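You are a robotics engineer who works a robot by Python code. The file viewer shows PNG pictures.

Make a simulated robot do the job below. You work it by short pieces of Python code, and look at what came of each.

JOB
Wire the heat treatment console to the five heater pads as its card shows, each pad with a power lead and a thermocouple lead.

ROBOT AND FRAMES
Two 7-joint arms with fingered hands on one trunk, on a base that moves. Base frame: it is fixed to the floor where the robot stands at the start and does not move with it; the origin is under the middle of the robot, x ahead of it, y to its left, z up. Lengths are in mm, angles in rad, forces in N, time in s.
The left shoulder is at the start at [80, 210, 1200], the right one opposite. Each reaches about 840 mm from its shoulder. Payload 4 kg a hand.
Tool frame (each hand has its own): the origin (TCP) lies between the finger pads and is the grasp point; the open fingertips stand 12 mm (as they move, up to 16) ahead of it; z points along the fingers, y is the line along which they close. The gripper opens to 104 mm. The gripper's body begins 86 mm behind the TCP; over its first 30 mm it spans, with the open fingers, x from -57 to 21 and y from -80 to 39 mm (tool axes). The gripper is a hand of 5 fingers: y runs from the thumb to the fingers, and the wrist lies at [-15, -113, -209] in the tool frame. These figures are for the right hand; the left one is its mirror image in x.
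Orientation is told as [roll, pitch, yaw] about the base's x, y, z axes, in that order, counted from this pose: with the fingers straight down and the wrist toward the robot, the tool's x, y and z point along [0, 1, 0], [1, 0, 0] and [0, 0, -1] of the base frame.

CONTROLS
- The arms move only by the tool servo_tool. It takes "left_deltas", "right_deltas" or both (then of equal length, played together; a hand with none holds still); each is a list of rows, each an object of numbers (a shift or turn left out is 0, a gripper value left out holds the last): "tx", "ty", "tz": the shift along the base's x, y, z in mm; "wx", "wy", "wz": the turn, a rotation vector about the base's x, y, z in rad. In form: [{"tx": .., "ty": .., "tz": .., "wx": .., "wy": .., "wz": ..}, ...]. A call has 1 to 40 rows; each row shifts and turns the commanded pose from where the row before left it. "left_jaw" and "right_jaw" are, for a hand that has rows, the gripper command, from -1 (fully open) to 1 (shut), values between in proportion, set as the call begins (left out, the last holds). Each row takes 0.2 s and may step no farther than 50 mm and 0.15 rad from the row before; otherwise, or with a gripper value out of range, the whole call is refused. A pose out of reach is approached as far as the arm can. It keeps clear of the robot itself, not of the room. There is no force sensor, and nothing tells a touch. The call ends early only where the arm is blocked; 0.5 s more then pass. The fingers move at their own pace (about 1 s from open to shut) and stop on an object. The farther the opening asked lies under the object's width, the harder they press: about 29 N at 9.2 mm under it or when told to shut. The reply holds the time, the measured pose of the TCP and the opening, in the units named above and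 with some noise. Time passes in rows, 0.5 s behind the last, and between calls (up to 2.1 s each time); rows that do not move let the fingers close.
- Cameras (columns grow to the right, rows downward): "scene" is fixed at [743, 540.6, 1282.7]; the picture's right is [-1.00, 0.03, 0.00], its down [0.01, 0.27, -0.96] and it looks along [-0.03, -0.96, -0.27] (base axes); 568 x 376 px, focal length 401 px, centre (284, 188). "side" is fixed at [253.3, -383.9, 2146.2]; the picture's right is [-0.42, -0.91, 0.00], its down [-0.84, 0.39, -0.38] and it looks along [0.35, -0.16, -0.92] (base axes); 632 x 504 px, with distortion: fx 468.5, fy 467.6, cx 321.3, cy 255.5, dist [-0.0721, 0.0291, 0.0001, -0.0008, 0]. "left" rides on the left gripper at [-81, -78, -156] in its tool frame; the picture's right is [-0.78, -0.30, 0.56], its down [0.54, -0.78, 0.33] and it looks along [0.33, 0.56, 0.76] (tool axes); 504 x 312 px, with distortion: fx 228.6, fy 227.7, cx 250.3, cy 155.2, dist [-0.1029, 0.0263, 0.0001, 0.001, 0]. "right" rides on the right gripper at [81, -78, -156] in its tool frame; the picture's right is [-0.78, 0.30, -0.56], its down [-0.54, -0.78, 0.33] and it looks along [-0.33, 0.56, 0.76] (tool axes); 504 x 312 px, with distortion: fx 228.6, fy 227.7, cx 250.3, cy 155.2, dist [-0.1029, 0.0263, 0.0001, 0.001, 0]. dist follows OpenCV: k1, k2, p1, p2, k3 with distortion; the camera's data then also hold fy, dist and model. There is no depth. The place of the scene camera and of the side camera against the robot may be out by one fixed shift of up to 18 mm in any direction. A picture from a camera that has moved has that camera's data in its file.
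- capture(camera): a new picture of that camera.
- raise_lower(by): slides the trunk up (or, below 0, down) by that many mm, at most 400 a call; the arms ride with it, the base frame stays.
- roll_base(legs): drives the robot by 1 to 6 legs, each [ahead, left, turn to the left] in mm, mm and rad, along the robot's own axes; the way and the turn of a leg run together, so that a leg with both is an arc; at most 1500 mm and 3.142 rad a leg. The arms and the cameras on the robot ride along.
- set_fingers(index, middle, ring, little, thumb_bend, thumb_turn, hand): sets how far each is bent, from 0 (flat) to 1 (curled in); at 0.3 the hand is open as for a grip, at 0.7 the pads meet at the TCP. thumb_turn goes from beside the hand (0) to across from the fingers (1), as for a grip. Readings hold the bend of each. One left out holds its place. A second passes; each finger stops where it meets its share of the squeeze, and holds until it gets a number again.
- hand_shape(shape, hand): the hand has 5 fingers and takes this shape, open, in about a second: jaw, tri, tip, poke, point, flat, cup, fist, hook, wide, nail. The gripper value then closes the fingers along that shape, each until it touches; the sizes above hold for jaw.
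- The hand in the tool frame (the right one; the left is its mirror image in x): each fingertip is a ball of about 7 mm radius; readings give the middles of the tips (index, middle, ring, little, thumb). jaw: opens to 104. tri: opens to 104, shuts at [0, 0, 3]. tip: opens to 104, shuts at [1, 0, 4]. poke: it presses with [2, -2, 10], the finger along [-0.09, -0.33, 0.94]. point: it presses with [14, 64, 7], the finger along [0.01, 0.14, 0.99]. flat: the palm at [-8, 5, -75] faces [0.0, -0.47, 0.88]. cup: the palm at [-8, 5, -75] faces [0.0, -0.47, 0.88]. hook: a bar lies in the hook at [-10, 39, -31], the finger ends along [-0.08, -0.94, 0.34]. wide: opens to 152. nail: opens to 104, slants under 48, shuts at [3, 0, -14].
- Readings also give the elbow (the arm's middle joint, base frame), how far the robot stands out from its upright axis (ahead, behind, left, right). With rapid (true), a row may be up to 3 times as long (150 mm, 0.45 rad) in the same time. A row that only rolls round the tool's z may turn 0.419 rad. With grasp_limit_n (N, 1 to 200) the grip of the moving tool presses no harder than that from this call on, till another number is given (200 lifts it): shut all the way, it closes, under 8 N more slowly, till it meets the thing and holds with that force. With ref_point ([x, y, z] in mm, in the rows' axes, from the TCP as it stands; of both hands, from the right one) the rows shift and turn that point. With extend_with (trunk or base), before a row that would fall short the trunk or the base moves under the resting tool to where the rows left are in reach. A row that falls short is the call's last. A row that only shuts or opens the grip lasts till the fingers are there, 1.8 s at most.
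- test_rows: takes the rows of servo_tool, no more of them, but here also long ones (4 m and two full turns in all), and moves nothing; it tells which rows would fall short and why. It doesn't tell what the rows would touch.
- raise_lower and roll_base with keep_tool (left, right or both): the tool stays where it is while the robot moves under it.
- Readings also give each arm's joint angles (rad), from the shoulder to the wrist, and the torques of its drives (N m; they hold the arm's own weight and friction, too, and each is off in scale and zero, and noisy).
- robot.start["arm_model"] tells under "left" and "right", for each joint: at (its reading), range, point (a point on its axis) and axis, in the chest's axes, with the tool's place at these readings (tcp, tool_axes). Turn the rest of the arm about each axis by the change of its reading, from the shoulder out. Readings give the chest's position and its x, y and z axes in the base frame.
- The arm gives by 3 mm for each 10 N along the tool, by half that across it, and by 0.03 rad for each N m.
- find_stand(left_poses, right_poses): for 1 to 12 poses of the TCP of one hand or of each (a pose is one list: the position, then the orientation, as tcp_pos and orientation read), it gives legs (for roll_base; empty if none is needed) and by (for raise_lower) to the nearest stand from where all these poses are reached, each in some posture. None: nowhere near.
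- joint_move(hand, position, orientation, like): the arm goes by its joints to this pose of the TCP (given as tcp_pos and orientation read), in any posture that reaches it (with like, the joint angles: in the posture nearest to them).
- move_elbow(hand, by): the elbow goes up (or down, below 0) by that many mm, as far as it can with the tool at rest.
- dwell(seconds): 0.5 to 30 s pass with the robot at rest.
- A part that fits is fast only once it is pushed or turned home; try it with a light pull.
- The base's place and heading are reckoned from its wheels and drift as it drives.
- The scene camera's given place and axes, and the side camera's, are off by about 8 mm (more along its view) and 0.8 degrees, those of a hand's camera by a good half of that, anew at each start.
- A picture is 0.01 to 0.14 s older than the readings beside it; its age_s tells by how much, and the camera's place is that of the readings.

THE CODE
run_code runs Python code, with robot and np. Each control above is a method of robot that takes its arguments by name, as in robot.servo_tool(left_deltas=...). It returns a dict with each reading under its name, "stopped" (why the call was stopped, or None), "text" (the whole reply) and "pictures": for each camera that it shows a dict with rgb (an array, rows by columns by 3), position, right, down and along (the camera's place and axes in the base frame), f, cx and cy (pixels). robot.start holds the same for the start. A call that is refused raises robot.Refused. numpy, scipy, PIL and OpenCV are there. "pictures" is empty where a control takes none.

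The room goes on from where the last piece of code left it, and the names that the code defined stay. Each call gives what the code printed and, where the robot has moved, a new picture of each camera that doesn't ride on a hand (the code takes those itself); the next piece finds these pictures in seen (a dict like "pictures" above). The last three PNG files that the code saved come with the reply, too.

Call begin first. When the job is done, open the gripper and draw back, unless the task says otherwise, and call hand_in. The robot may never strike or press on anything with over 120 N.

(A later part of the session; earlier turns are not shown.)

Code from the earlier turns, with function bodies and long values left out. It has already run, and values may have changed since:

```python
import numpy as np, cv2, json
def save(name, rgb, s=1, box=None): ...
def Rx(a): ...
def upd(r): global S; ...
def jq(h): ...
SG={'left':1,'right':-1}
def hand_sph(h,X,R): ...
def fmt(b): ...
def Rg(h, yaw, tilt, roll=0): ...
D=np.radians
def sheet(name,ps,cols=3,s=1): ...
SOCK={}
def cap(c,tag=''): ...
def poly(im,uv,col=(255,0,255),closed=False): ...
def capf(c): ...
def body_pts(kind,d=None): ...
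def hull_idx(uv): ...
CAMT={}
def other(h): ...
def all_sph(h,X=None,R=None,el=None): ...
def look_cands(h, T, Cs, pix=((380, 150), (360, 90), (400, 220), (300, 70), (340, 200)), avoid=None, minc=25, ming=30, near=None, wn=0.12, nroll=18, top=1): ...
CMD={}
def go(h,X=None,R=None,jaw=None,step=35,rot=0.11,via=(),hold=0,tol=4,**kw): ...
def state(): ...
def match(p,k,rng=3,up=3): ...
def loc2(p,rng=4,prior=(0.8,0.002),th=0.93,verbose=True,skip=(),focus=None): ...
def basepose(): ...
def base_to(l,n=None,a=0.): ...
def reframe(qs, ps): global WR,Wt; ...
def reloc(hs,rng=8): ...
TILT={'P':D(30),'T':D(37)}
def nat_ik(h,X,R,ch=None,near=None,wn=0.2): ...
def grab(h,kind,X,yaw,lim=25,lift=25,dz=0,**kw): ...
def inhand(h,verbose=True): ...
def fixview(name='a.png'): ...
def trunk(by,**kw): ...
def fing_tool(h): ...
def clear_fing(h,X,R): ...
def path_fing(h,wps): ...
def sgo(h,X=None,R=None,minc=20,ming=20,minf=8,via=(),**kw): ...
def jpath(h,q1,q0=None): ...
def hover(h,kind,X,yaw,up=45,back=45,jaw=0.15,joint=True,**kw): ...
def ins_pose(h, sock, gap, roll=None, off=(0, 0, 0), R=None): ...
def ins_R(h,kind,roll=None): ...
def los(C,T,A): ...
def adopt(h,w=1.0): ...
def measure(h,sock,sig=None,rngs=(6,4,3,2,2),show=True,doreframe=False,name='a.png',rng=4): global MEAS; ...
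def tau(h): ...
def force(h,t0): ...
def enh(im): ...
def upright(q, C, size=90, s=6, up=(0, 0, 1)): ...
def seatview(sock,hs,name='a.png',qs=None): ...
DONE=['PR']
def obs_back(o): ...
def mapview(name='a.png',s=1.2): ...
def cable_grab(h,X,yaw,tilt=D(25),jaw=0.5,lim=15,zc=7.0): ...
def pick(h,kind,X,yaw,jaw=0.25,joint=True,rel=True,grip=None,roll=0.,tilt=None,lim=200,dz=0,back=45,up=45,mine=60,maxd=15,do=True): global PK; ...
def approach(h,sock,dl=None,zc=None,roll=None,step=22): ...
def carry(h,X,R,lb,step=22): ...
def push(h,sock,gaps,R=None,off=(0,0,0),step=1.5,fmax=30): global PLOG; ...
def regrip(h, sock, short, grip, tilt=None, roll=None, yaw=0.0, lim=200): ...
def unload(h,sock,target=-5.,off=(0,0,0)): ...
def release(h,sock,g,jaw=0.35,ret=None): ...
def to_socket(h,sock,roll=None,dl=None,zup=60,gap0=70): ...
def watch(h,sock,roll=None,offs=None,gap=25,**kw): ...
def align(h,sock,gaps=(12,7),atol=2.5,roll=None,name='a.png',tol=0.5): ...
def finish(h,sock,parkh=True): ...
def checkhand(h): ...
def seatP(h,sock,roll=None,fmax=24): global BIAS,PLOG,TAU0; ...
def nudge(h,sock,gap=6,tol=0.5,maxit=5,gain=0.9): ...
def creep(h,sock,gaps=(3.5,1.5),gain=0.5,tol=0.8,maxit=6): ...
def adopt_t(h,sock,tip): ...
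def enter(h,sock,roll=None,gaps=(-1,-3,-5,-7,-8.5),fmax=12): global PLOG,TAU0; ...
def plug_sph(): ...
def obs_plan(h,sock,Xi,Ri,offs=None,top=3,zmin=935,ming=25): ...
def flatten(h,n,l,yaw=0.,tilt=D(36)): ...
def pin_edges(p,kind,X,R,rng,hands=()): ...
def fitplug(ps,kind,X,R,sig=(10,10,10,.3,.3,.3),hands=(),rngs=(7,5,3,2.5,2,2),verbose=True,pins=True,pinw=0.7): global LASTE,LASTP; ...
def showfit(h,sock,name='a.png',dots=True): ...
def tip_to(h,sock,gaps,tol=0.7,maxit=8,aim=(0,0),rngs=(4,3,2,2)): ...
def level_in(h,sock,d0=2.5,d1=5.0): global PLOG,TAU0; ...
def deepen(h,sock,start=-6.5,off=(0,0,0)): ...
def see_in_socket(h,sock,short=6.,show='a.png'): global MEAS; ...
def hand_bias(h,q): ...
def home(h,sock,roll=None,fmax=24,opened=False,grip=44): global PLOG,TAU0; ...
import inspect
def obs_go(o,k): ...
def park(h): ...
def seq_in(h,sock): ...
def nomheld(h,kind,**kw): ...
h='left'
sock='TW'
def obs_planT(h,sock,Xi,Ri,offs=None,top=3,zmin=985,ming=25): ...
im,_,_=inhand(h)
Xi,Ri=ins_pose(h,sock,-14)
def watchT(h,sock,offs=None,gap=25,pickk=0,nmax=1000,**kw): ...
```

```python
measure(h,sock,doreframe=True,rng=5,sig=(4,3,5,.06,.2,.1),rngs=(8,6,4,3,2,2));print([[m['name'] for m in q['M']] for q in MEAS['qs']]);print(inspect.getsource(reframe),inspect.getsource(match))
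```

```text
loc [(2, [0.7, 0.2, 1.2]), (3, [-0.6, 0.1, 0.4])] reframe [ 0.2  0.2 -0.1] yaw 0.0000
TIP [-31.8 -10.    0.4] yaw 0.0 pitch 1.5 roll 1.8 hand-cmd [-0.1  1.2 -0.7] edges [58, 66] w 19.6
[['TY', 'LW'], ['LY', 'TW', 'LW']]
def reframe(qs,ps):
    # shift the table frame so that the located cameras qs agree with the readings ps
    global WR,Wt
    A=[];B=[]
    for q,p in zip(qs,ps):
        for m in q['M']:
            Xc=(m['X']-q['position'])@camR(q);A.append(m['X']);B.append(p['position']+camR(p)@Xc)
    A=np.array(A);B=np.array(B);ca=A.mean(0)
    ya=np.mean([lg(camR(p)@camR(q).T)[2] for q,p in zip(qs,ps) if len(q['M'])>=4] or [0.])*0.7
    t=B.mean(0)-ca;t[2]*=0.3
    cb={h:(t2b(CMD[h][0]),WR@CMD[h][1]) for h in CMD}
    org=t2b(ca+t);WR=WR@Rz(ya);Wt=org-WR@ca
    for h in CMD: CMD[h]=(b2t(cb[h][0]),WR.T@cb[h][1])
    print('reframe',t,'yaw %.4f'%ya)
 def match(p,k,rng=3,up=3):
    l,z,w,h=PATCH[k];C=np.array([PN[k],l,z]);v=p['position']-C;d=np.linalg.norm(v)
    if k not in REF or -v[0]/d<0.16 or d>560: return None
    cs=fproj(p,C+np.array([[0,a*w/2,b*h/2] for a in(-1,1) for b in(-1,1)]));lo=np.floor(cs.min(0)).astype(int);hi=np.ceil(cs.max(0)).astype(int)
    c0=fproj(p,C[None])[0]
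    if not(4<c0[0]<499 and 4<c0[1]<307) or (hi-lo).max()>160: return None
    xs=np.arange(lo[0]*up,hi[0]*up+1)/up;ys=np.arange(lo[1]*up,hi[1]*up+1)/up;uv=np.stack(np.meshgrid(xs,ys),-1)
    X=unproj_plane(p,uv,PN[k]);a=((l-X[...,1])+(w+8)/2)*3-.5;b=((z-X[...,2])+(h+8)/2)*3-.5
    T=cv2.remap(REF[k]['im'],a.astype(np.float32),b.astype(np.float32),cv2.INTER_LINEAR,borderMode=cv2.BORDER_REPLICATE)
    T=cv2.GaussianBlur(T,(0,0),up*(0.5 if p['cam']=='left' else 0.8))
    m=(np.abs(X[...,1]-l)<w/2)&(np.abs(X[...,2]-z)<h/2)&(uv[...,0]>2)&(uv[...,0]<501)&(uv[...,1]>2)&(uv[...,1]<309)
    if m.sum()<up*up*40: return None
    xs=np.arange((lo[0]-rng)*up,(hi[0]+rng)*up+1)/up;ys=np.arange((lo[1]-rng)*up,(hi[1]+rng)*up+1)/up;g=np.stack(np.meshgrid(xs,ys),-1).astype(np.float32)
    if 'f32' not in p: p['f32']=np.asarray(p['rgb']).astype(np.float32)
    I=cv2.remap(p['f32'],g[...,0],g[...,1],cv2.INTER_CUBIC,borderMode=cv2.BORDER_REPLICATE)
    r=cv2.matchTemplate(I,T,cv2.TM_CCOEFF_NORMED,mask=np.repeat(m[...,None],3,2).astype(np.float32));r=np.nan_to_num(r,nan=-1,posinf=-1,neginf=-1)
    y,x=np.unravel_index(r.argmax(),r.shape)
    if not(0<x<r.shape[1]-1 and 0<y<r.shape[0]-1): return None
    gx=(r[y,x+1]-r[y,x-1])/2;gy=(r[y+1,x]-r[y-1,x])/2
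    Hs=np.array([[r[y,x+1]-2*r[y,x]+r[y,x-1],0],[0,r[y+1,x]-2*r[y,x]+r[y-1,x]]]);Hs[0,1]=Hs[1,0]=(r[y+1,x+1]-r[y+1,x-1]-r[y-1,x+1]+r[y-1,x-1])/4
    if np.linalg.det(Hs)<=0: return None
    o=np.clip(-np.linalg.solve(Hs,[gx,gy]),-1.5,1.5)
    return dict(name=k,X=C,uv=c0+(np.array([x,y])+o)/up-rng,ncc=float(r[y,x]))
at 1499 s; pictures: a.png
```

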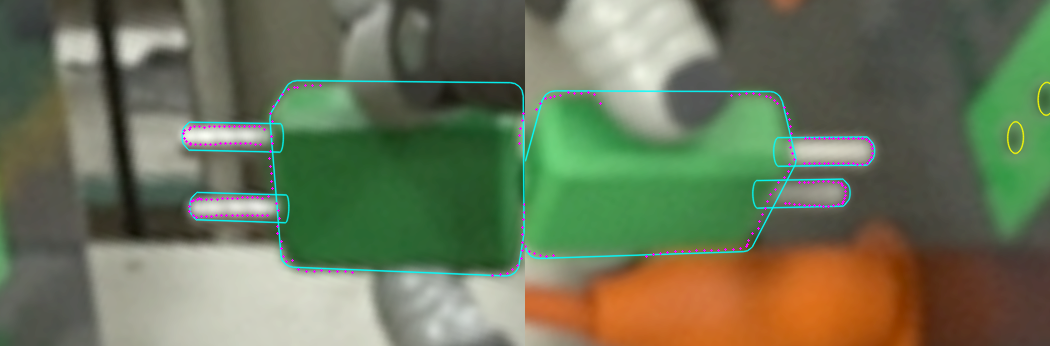

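```python
adopt(h);X,R=ins_pose(h,sock,20);sgo(h,X,R,step=5,rot=0.05,hold=3,minc=3,minf=2);measure(h,sock,show=False)
tip_to(h,sock,(12,6,3),tol=0.6,maxit=5);showfit(h,sock);state()
```

```text
loc [(1, [-0.1, -0.1, 0.3]), (2, [-0.3, -0.3, 0.3])] TIP [-20.9   0.6  -0.4] yaw 1.5 pitch -0.9 roll 0.4 hand-cmd [0. 0. 0.] edges [58, 59] w 19.6
loc [(1, [-0.1, 0.2, -0.8]), (1, [0.2, 0.1, 0.2])] TIP [-11.8   0.7   0.3] yaw 1.7 pitch -0.5 roll -0.1 hand-cmd [0. 0. 0.] edges [59, 55] w 19.6
loc [(1, [0.2, 0.1, -0.2]), (1, [0.2, 0.0, 0.2])] TIP [-6.8  0.4  0.6] yaw 1.6 pitch -0.9 roll -0.1 hand-cmd [0. 0. 0.] edges [58, 54] w 19.6
loc [(1, [1.0, 0.3, -0.3]), (1, [0.2, 0.0, 0.2])] TIP [-3.5  0.3 -0.6] yaw 1.9 pitch -1.1 roll -0.4 hand-cmd [0. 0. 0.] edges [58, 53] w 19.6
loc [(1, [-0.0, -0.1, 0.4]), (1, [0.2, 0.0, 0.2])] TIP [-2.5  0.5 -0.5] yaw 1.6 pitch -1.1 roll -0.4 hand-cmd [0. 0. 0.] edges [60, 53] w 19.6
loc [(1, [0.7, 0.4, -0.6]), (1, [0.2, 0.0, 0.2])] TIP [-3.1 -0.8 -0. ] yaw 1.7 pitch -0.8 roll -0.2 hand-cmd [0. 0. 0.] edges [60, 54] w 19.6
left [ 999.8 -628.4  974.9] [0.11, 0.8, -0.6, 1.02, 0.91, -0.96, 2.5] el [ 597.8 -348.6 1036.7] w 19.6
right [ 989.8 -757.1  972.5] [0.58, 0.96, -1.0, 1.18, 0.8, -0.98, 0.77] el [ 580.4 -949.9 1080.5] w 7.4
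chest [ 316.5 -592.7 1258.7]
at 1506 s; pictures: scene, side, a.png
```

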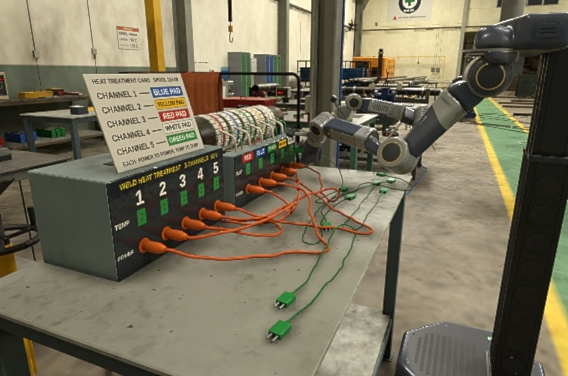

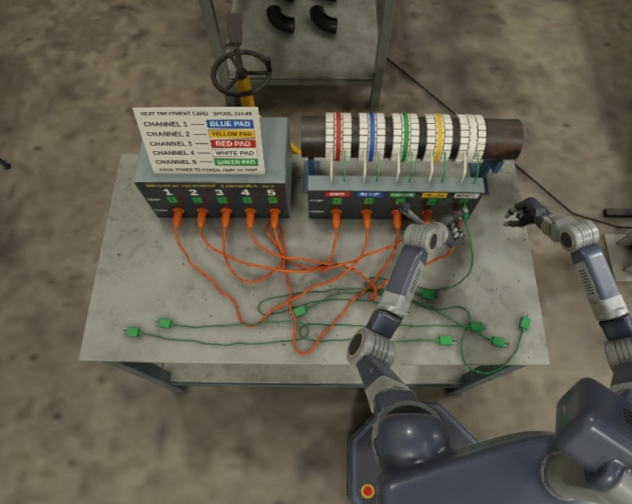

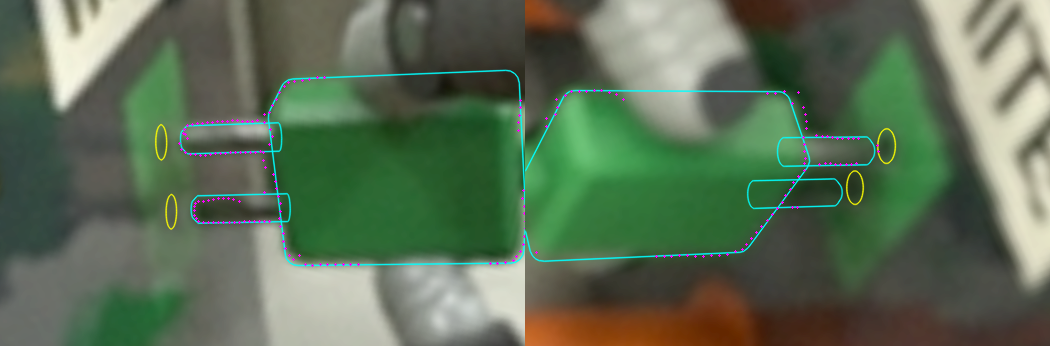

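```python
ok=enter(h,sock,gaps=(0,-2,-4,-6,-8),fmax=8);print(ok);measure(h,sock)
```

```text
depth:dev/F 0:-0.6/-0(0,1) 2:-0.9/-0(0,1) 4:-1.7/1(1,1) 6:-1.2/3(-0,1) 8:-3.1/4(-1,1) w 17.1 [[-1.4, 16.9, 4.4], [-0.1, -16.1, 3.1]]
True
loc [(1, [0.5, -0.0, 0.6]), (1, [0.2, 0.0, 0.2])] TIP [ 4.7  0.3 -0.2] yaw 1.3 pitch -0.1 roll -0.7 hand-cmd [0. 0. 0.] edges [56, 44] w 17.1
at 1511 s; pictures: scene, side, a.png
```

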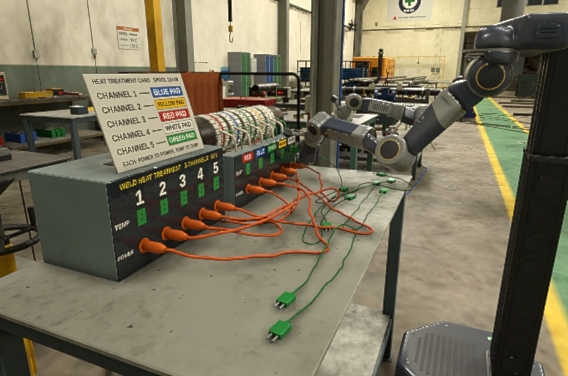

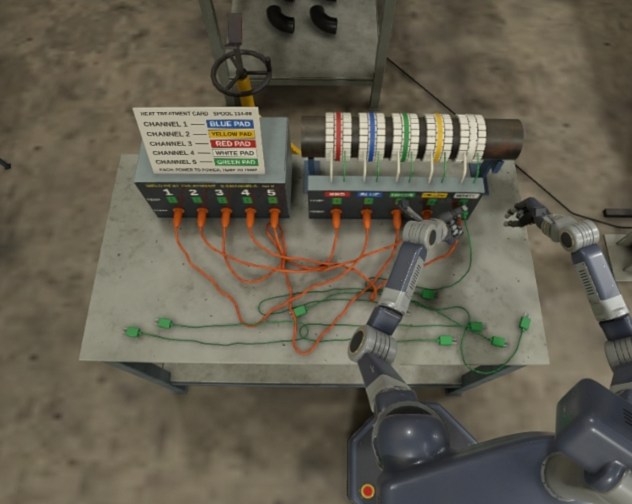

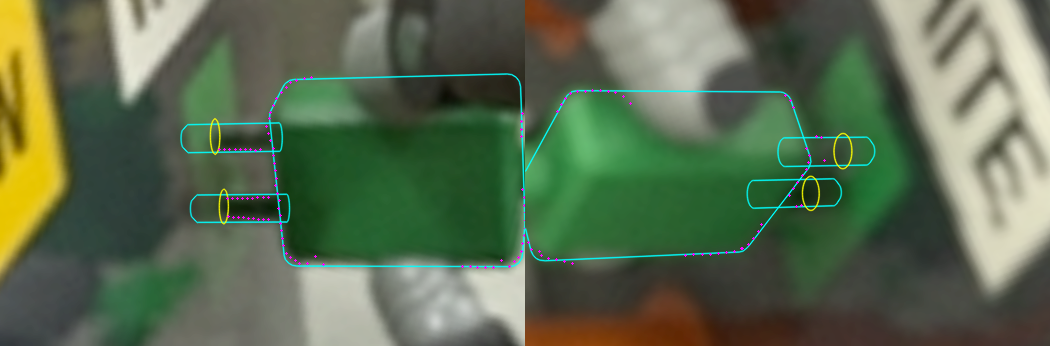

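```python
ok=push(h,sock,np.arange(-9.5,-24,-1.5),fmax=15);measure(h,sock,sig=(8,3,4,.06,.15,.08),rngs=(10,8,6,4,3,2,2))
```

```text
depth:dev/F 10:-1.7/2(0,1) 11:-2.8/4(-0,1) 12:-3.3/6(-1,1) 14:-5.0/9(-2,1) 16:-5.9/9(-2,0) 17:-5.1/11(-2,0) 18:-3.6/7(-0,1) 20:-5.0/9(-1,0) 22:-6.0/12(-1,-1) 23:-7.6/15(-3,-0) LIMIT w 17.3 [[0.5, 16.6, 3.8], [-0.1, -16.1, 3.1]]
loc [(1, [0.5, -0.0, 0.6]), (1, [0.3, 0.3, 0.9])] TIP [15.6 -1.4  0.1] yaw 2.4 pitch 0.2 roll -9.9 hand-cmd [0. 0. 0.] edges [24, 9] w 17.3
at 1516 s; pictures: scene, side, a.png
```

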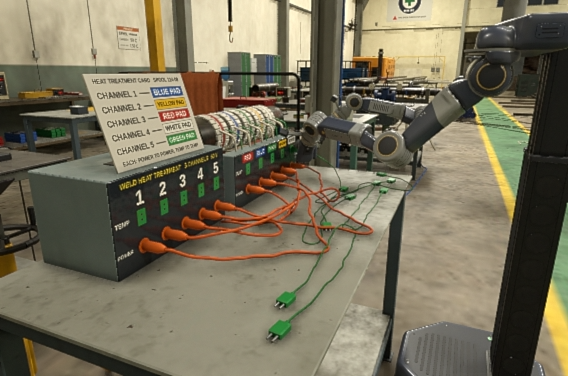

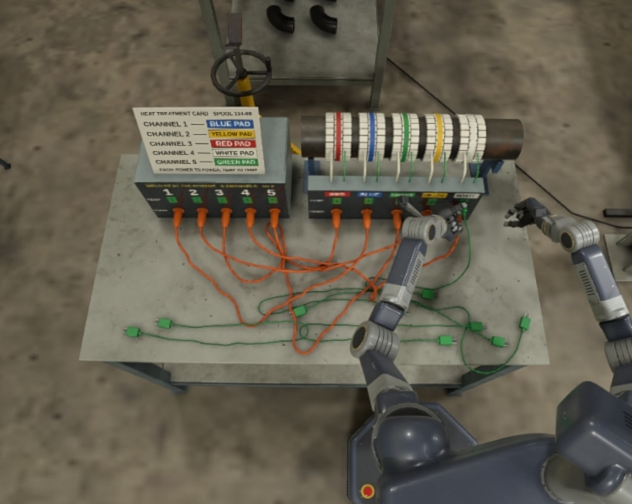

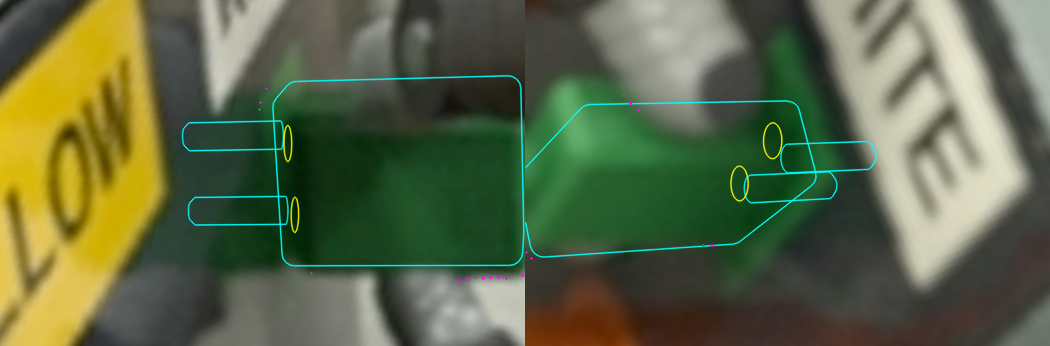

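```python
seatview(sock,[h,other(h)],'b.png');see_in_socket(h,sock,0.,show=None)
```

```text
in socket: face [-0.1 -0.5 -0.2] tail [-25.1  -0.4  -0.3] edges [25, 24]
at 1516 s; pictures: b.png
```

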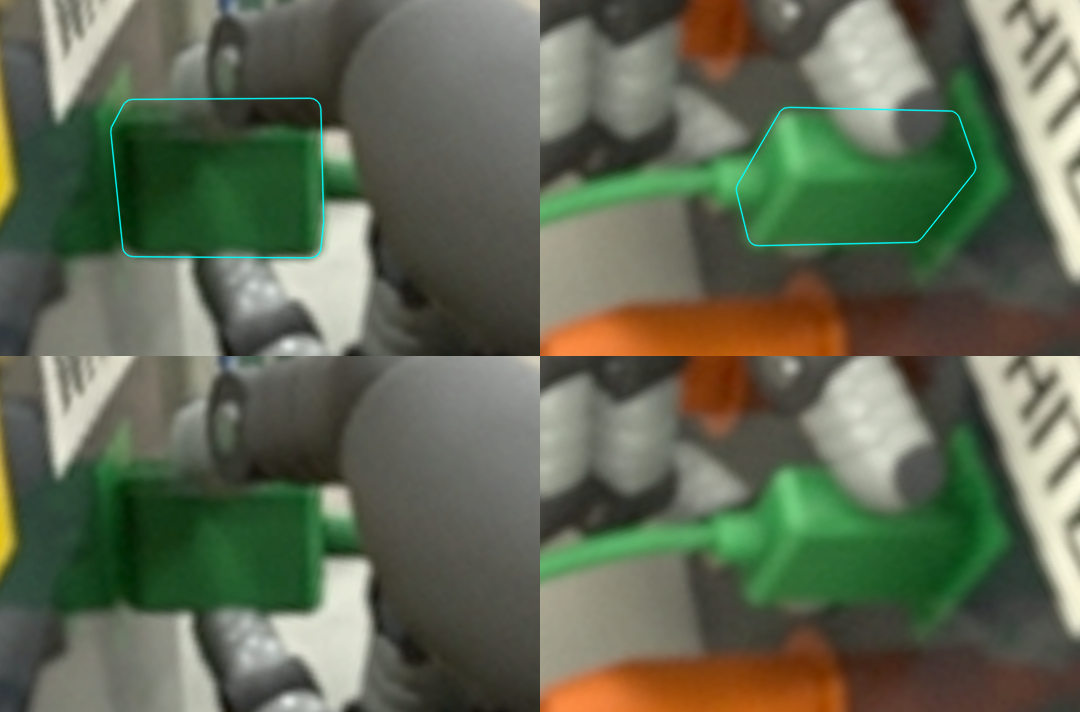

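```python
def finishT(h,sock,parkh=True):
    g=unload(h,sock,target=-4.);release(h,sock,g,jaw=0.3)
    qs=[loc2(cap(c),focus=SOCK[sock],prior=(1.0,0.0025),verbose=False,skip=(sock,)) for c in(h,other(h))]
    R=Rx(D(90));ims=[]
    for q in qs:
        im,tf=upright(q,SOCK[sock]+[-25,0,0],s=5);uv=tf(SOCK[sock]+body_pts('T')@R.T);poly(im,uv[hull_idx(uv)],(0,255,255),True);ims.append(im)
    sheet('b.png',ims,2);DONE.append(sock)
    obs_back(other(h));sgo(h,CMD[h][0]+[-60,0,40])
    if parkh: park(h)
finishT(h,sock);print(DONE);base_to(-800,n=270);mapview('a.png')
```

```text
pulled with 3.2 N at 12.2 dev [-0.1 -0.2  0.7]
['PR', 'PG', 'P5', 'PW', 'P4', 'P3', 'P2', 'PY', 'PB', 'P1', 'TW']
base [265.423, -800.292, -0.011] dt 2.8
at 1536 s; pictures: scene, side, b.png, a.png
```

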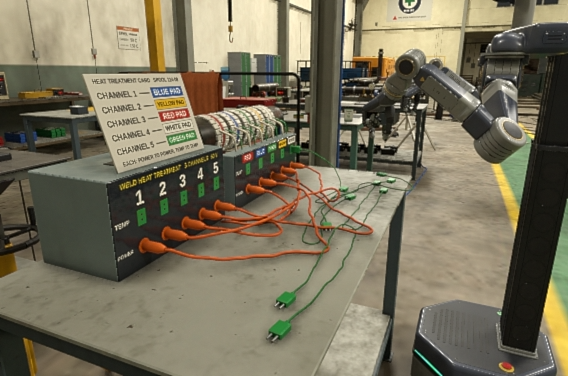

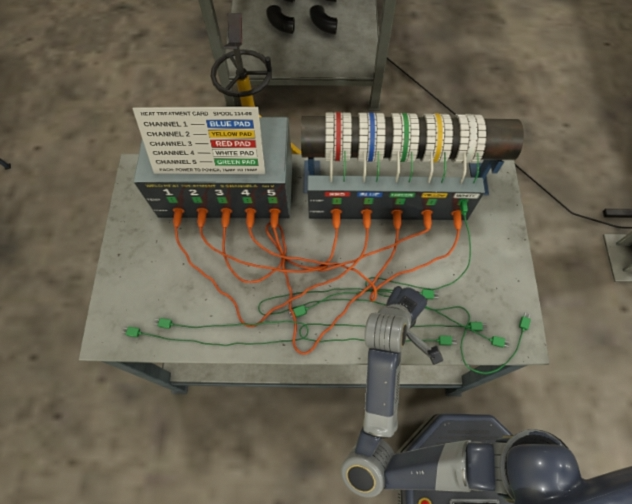

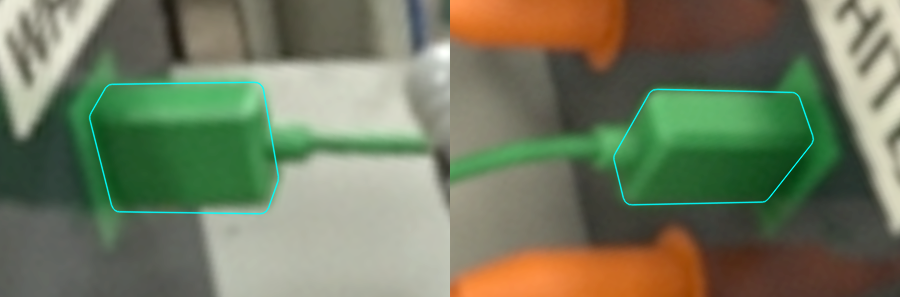

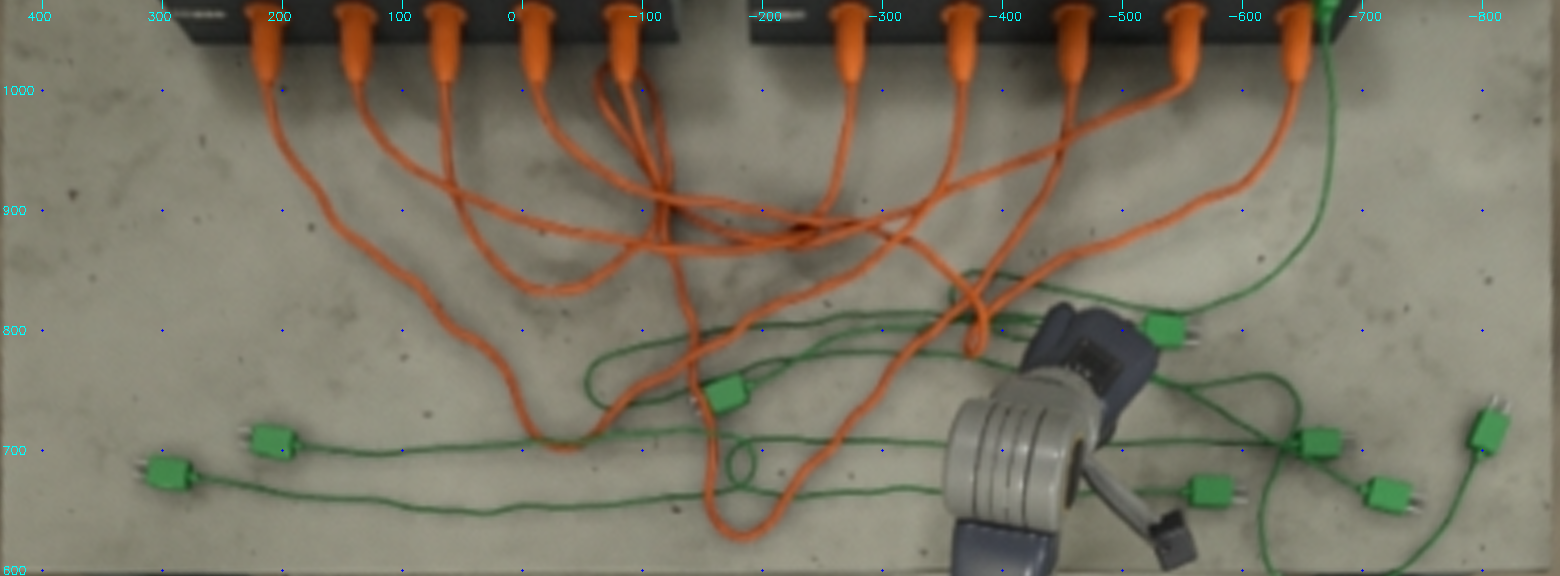

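```python
h='left';sock='T4'
pick(h,'T',(660,-738),D(-102),lim=25,jaw=0.28,do=False);print(PK);state()
```

```text
q=[1.38, 1.14, -2.1, 1.87, 1.3, -0.39, 0.49] m=0.46 cl=143 cb=180 el=[385.0, -313.0, 1143.0]
loc2 left 1 TY med 0.01 max 0.01 [-0.2  1.6  0.4] [ 0.6 -0.4  1.9]
reloc failed
loc2 left 1 TY med 0.01 max 0.01 [-0.1  1.4  0.3] [ 0.6 -0.5  2.3]
fit [ 658.7 -740.3  866.7] axis [-0.243, -0.97, -0.01] [83] [52]
yaw -104.1
look first
(array([ 658.7, -740.3,  866.7]), np.float64(-1.8161931984671176))
left [ 673.5 -672.7  916.3] [1.4, 1.17, -2.07, 1.91, 1.33, -0.43, 0.48] el [ 380.  -314.1 1151.6] w 38.2
right [  665.9 -1170.5  1080. ] [1.5, 1.08, -0.99, 1.82, 1.48, -1.63, -0.47] el [  340.4 -1273.1  1109.2] w 7.4
chest [ 266.7 -800.4 1259.1]
at 1540 s; pictures: scene, side, a.png
```

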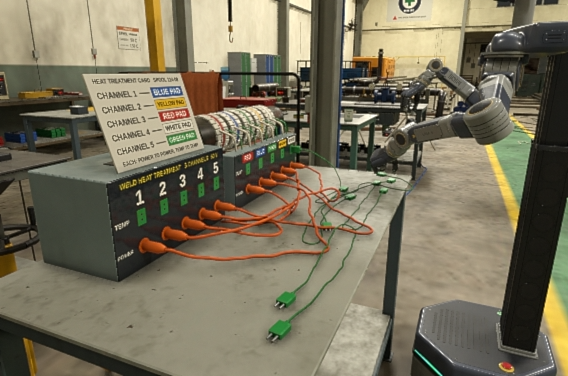

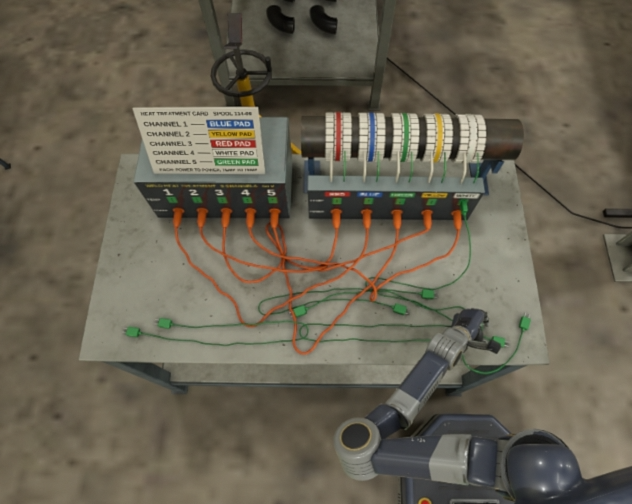

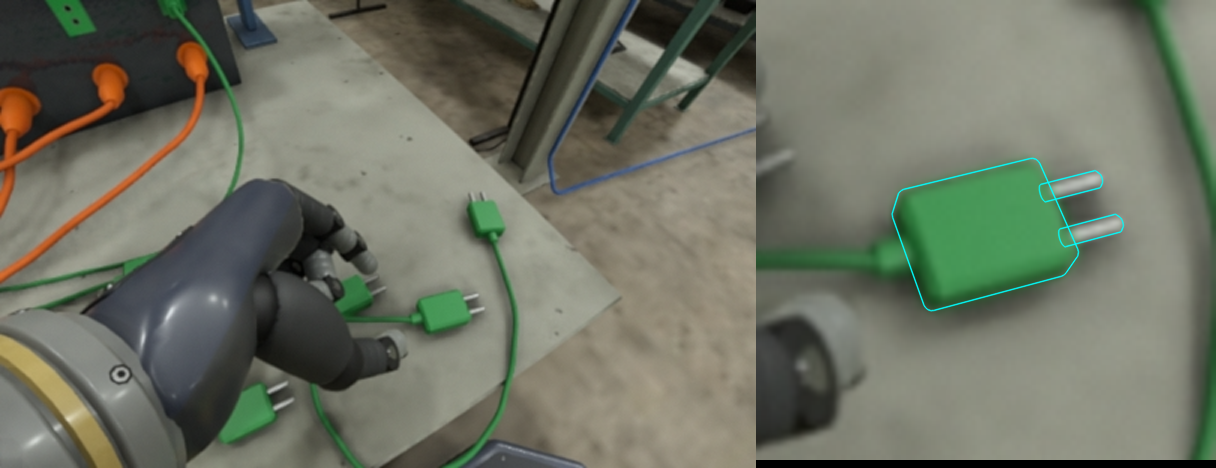

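```python
grab(h,'T',*PK,lim=25); checkhand(h)
sgo(h,(700,-740,1050),Rg(h,D(-90),TILT['T']),step=20);sgo(h,(720,-760,1200),Rg(h,D(-80),TILT['T']),step=20,hold=2);fixview('a.png');state()
```

```text
down err [-0.3 -0.1  0.3]
width 14.5 [[0.2, 16.5, 3.4], [9.1, -3.3, -55.1], [-0.9, -16.8, 3.2]]
width 14.5 [[0.9, 16.3, 5.6], [8.6, -2.0, -60.3], [-0.5, -17.9, 2.5]]
in hand: shift [-0.9 -1.4 -0.1] turn deg [-0.6  4.8 -2.6] edges 55 w 14.5
left [ 721.  -759.7 1200.5] [0.74, 1.46, -1.04, 2.12, 1.11, -1.47, 1.66] el [ 559.4 -381.  1213.7] w 14.5
right [  665.9 -1170.7  1079.9] [1.5, 1.08, -0.99, 1.83, 1.48, -1.63, -0.46] el [  345.  -1269.7  1107.7] w 7.4
chest [ 266.3 -799.6 1258.4]
at 1551 s; pictures: scene, side, p.png, a.png
```

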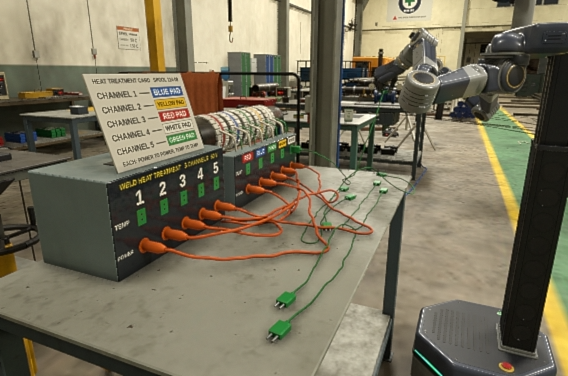

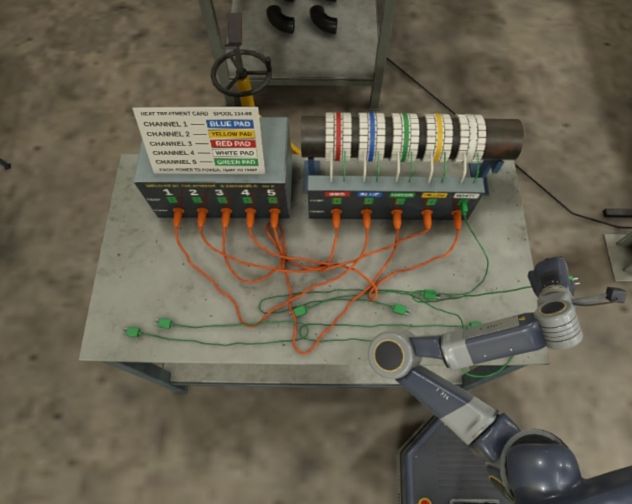

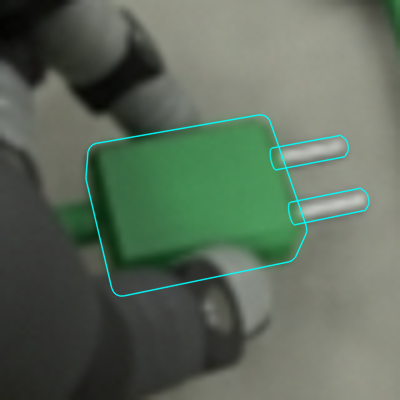

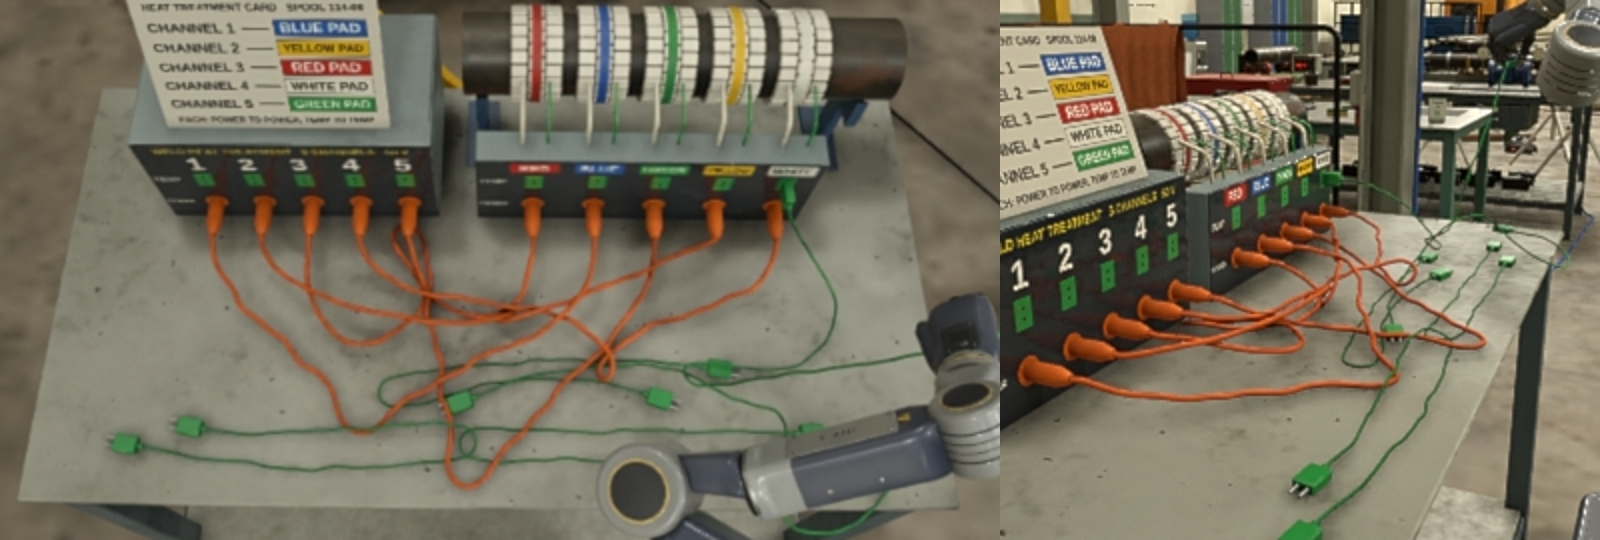

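```python
trunk(150);upd(robot.dwell(seconds=0.5));b=capf('scene')['rgb'];save('p.png',b,5,(280,90,440,220));fixview('a.png')
```

```text
at 1558 s; pictures: scene, side, p.png, a.png
```

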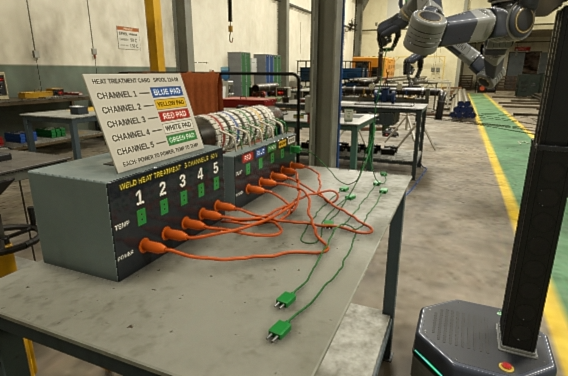

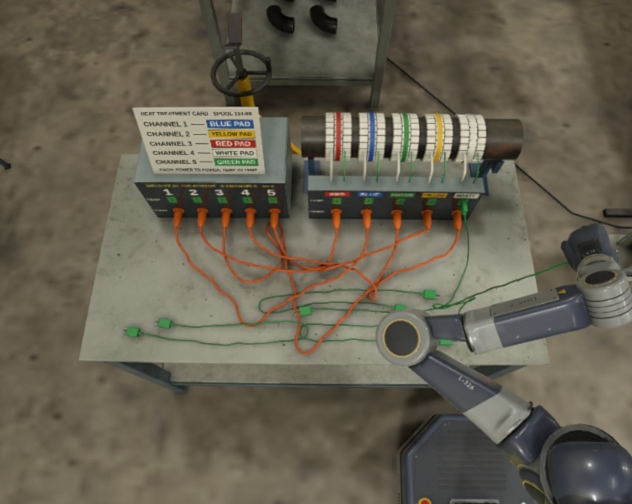

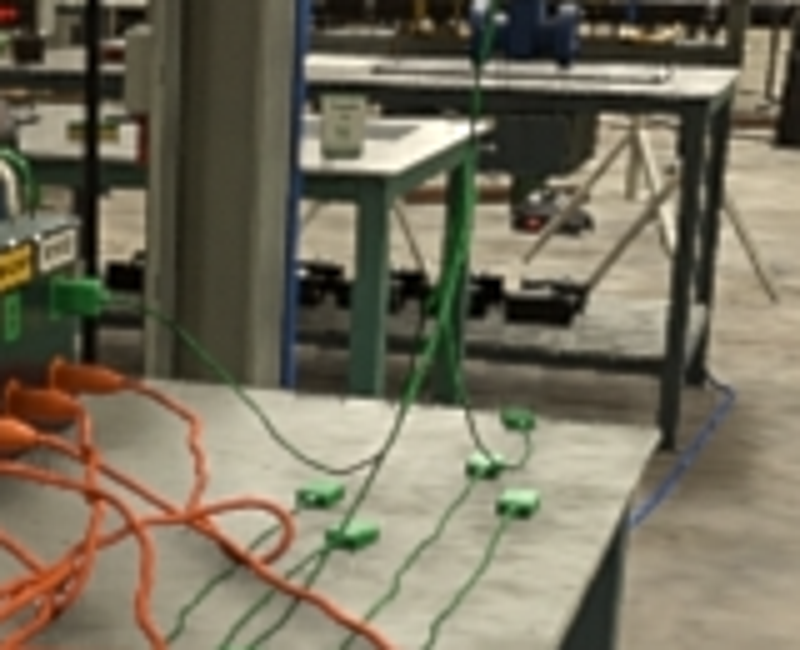

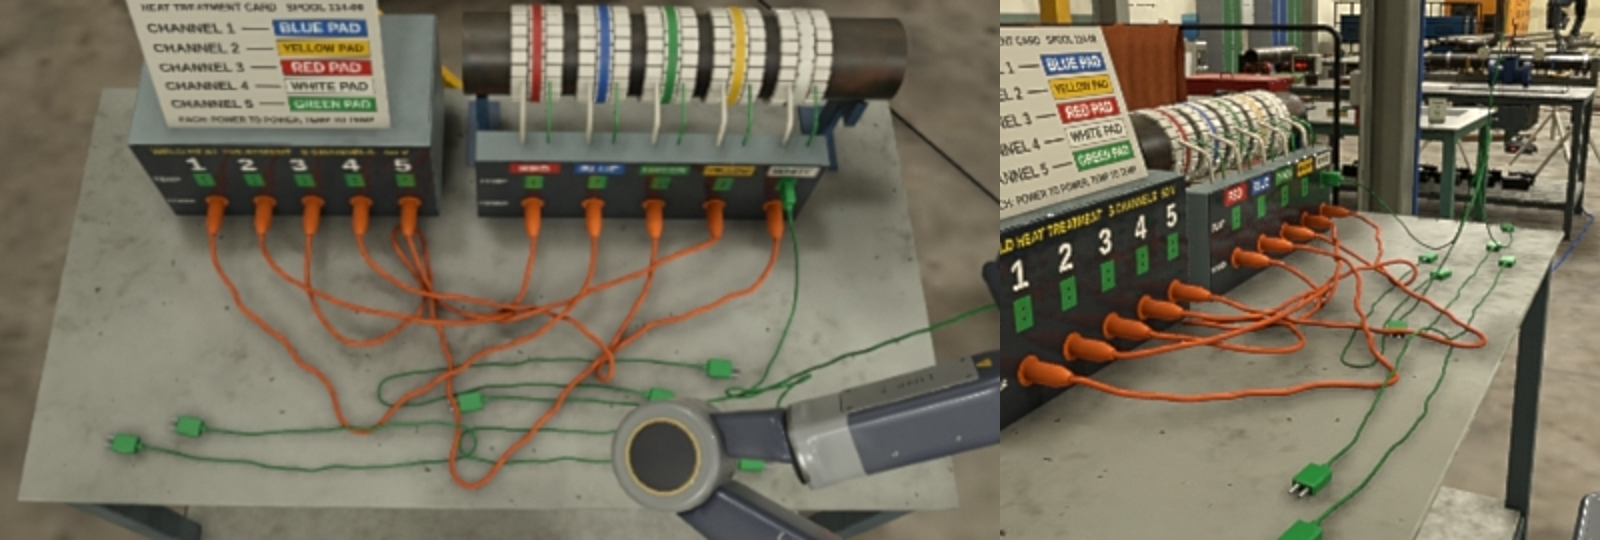

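```python
trunk(-150)
sgo(h,(760,-650,1170),Rg(h,D(-60),TILT['T']),step=20)
carry(h,np.array([830,-300,1150.]),Rx(-D(40))@Rg(h,D(-20),TILT['T']),-350);fixview('a.png');state()
```

```text
base [318.529, -687.374, -0.014] dt 3.0
base [318.906, -574.586, -0.017] dt 2.9
base [319.963, -460.462, 0.005] dt 2.9
base [321.536, -349.204, 0.005] dt 3.0
left [ 830.5 -299.6 1149.3] [0.47, 1.2, -1.07, 2.02, 0.7, -1.82, 2.81] el [ 635.3    4.6 1141.8] w 14.6
right [ 728.2 -712.9 1079.7] [1.5, 1.09, -0.99, 1.82, 1.48, -1.63, -0.46] el [ 406.3 -818.3 1107.4] w 7.4
chest [ 323.9 -349.4 1256.7]
at 1582 s; pictures: scene, side, a.png
```

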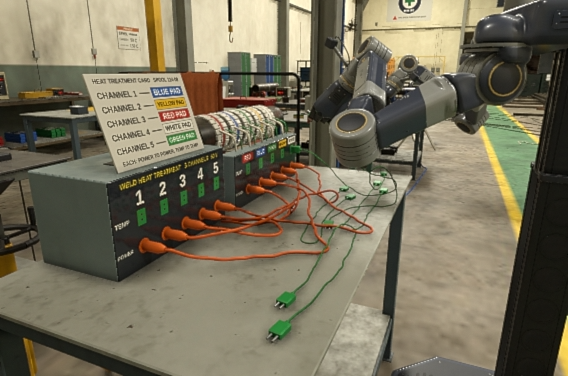

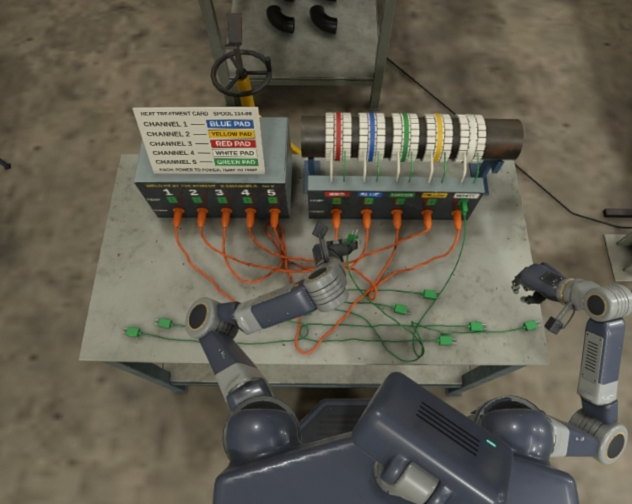

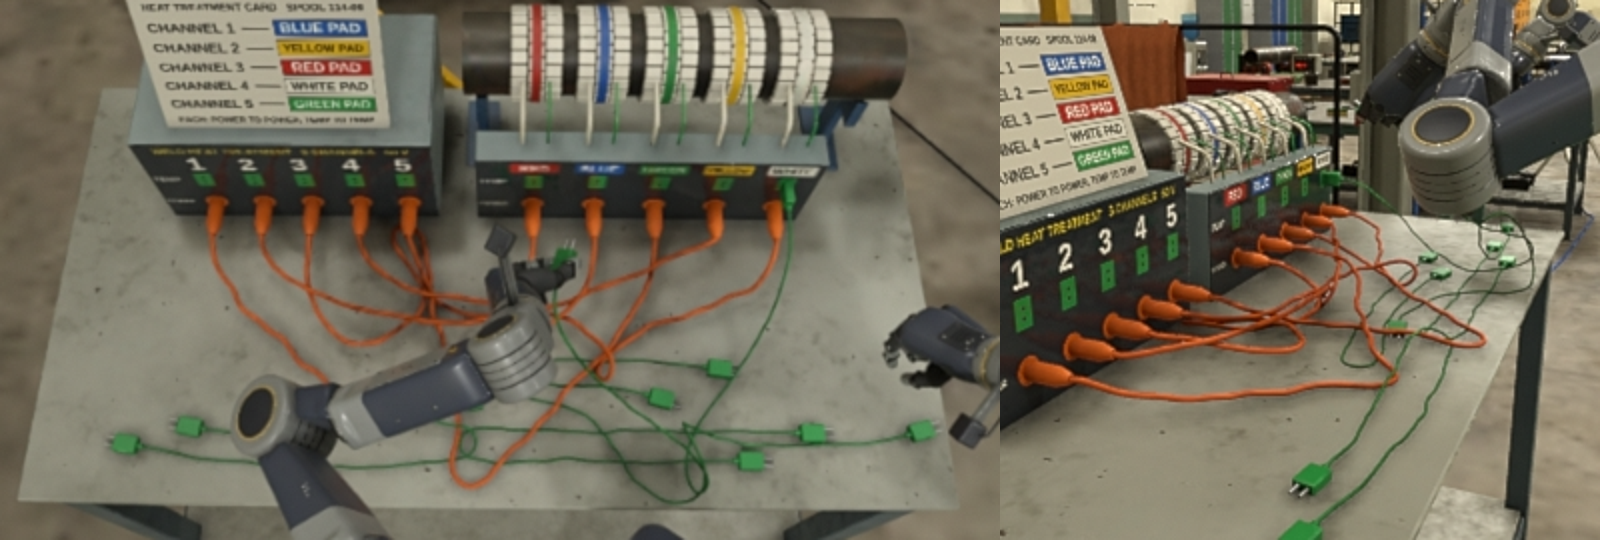

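```python
to_socket(h,sock,dl=-30,zup=40);fixview('a.png');state();im,_,_=inhand(h);sheet('p.png',[cv2.resize(cap(h)['rgb'],None,fx=1.5,fy=1.5),im],2)
```

```text
base [318.287, -225.163, 0.007] dt 2.9
base [322.485, -109.722, 0.004] dt 3.0
base [315.147, 11.757, -0.0] dt 3.0
left [952.  -14.2 983.8] [0.31, 0.68, -0.82, 1.32, 0.9, -0.95, 2.63] el [ 563.1  292.  1015.7] w 15.8
right [ 725.  -351.7 1080.3] [1.5, 1.09, -0.99, 1.83, 1.48, -1.63, -0.46] el [ 400.6 -459.7 1106. ] w 7.4
chest [ 320.5   11.1 1257. ]
in hand: shift [ 0.6 -0.6 -0.9] turn deg [3.3 0.  0.2] edges 58 w 15.8
at 1597 s; pictures: scene, side, a.png, p.png
```

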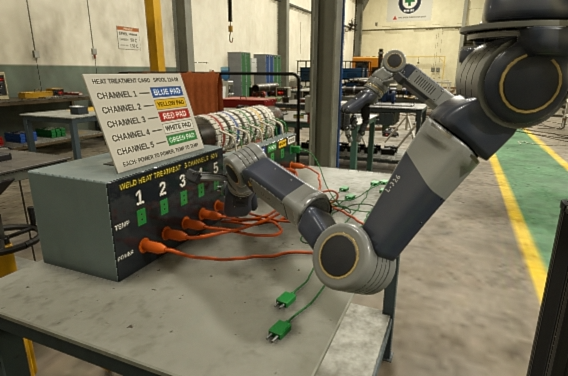

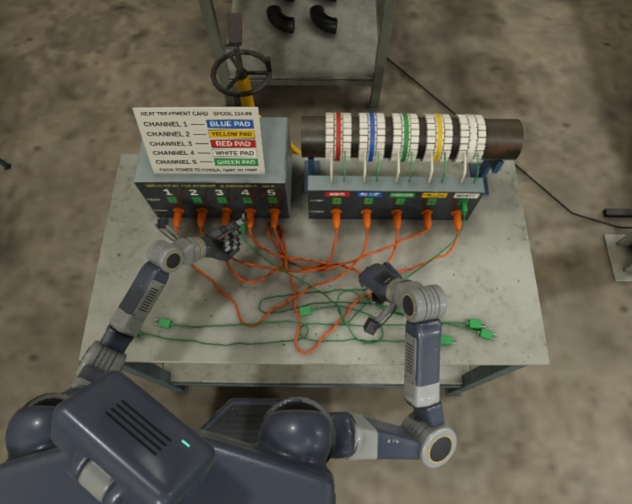

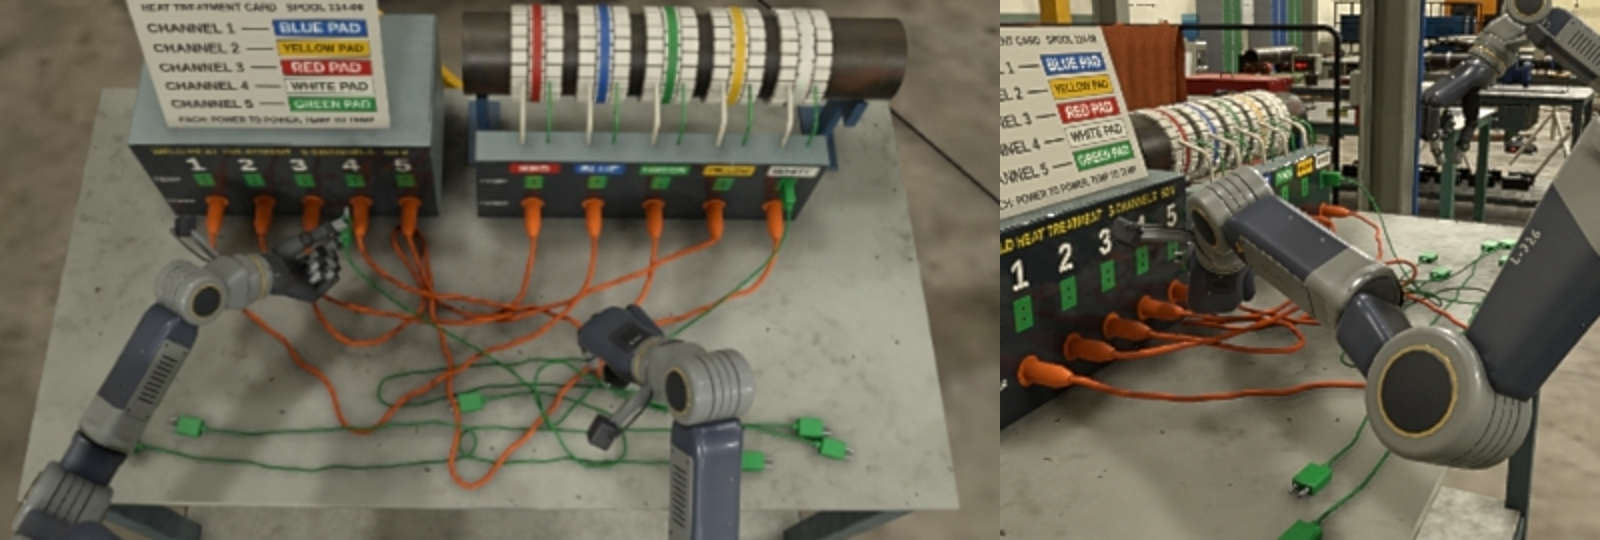

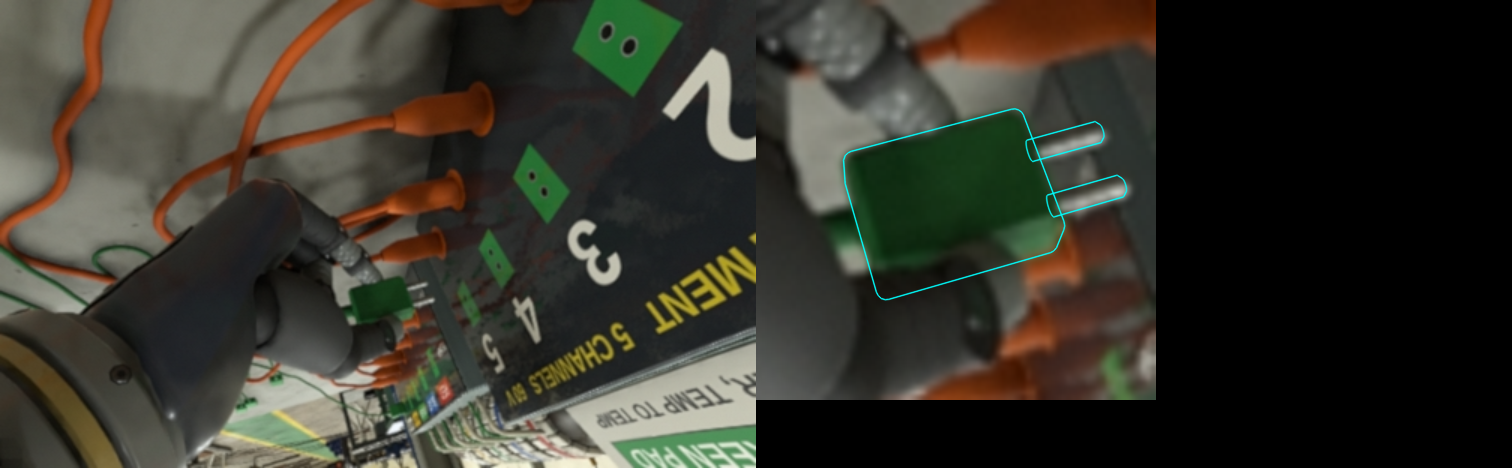

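```python
def watchT(h,sock,offs=None,gap=25,pickk=0,nmax=1000,zmin=965,**kw):
    o=other(h);reloc([h],rng=14)
    offs=offs or [(dn,SG[o]*dl,dz) for dn in(-70,-110,-140) for dl,dz in((80,170),(110,130),(110,180),(150,160),(150,210),(190,180))]
    Xi,Ri=ins_pose(h,sock,-14);c=obs_planT(h,sock,Xi,Ri,offs=offs,top=0,zmin=zmin,**kw)
    c=[k for k in c if k[1][0]<nmax];k=c[pickk];print(k[1],fmt(k[3]),'c %.0f g %.0f'%k[4:6],k[1]+k[2]@CAMT[o][0]-SOCK[sock],k[7])
    obs_go(o,k);reloc([h,o],rng=10)
    X,R=ins_pose(h,sock,gap);sgo(h,X,R,step=10,hold=2,minc=10)
    measure(h,sock,doreframe=True,rng=5,sig=(4,3,5,.06,.2,.1),rngs=(8,6,4,3,2,2))
watchT(h,sock);sheet('p.png',MEAS['qs'],2,1.5)
```

```text
loc2 left 8 T2 T3 L3 L4 L5 LR H3 H4 med 0.18 max 0.59 [ 2.9  3.1 -0.1] [ 1.2 -1.5 -1.4]
reframe [-2.7 -3.   0.1] yaw 0.0010
[ 954.2 -122.8  966.3] q=[0.65, 0.96, -1.07, 1.27, 0.94, -1.06, 0.66] m=0.94 cl=161 cb=149 el=[583.0, -351.0, 1078.0] c 48 g 39 [-148. -110.  180.] (340, 100)
loc2 left 7 T2 T3 L3 L4 L5 H3 H4 med 0.09 max 0.54 [-0.1 -0.3  0.5] [3.9 0.3 1.1]
loc2 right 12  med 0.12 max 0.59 [-1.9  1.8 -0.5] [-0.5 -0.8  0.5]
reframe [ 1.1 -1.1  0.1] yaw -0.0006
loc [(4, [0.8, -0.7, 0.5]), (12, [-0.8, 0.8, -0.4])] reframe [ 0.3 -0.4  0.1] yaw 0.0002
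TIP [-23.9   1.6   0.9] yaw 2.7 pitch 1.1 roll 1.8 hand-cmd [ 1.2 -0.7 -0.7] edges [58, 46] w 15.8
at 1603 s; pictures: scene, side, a.png, p.png
```

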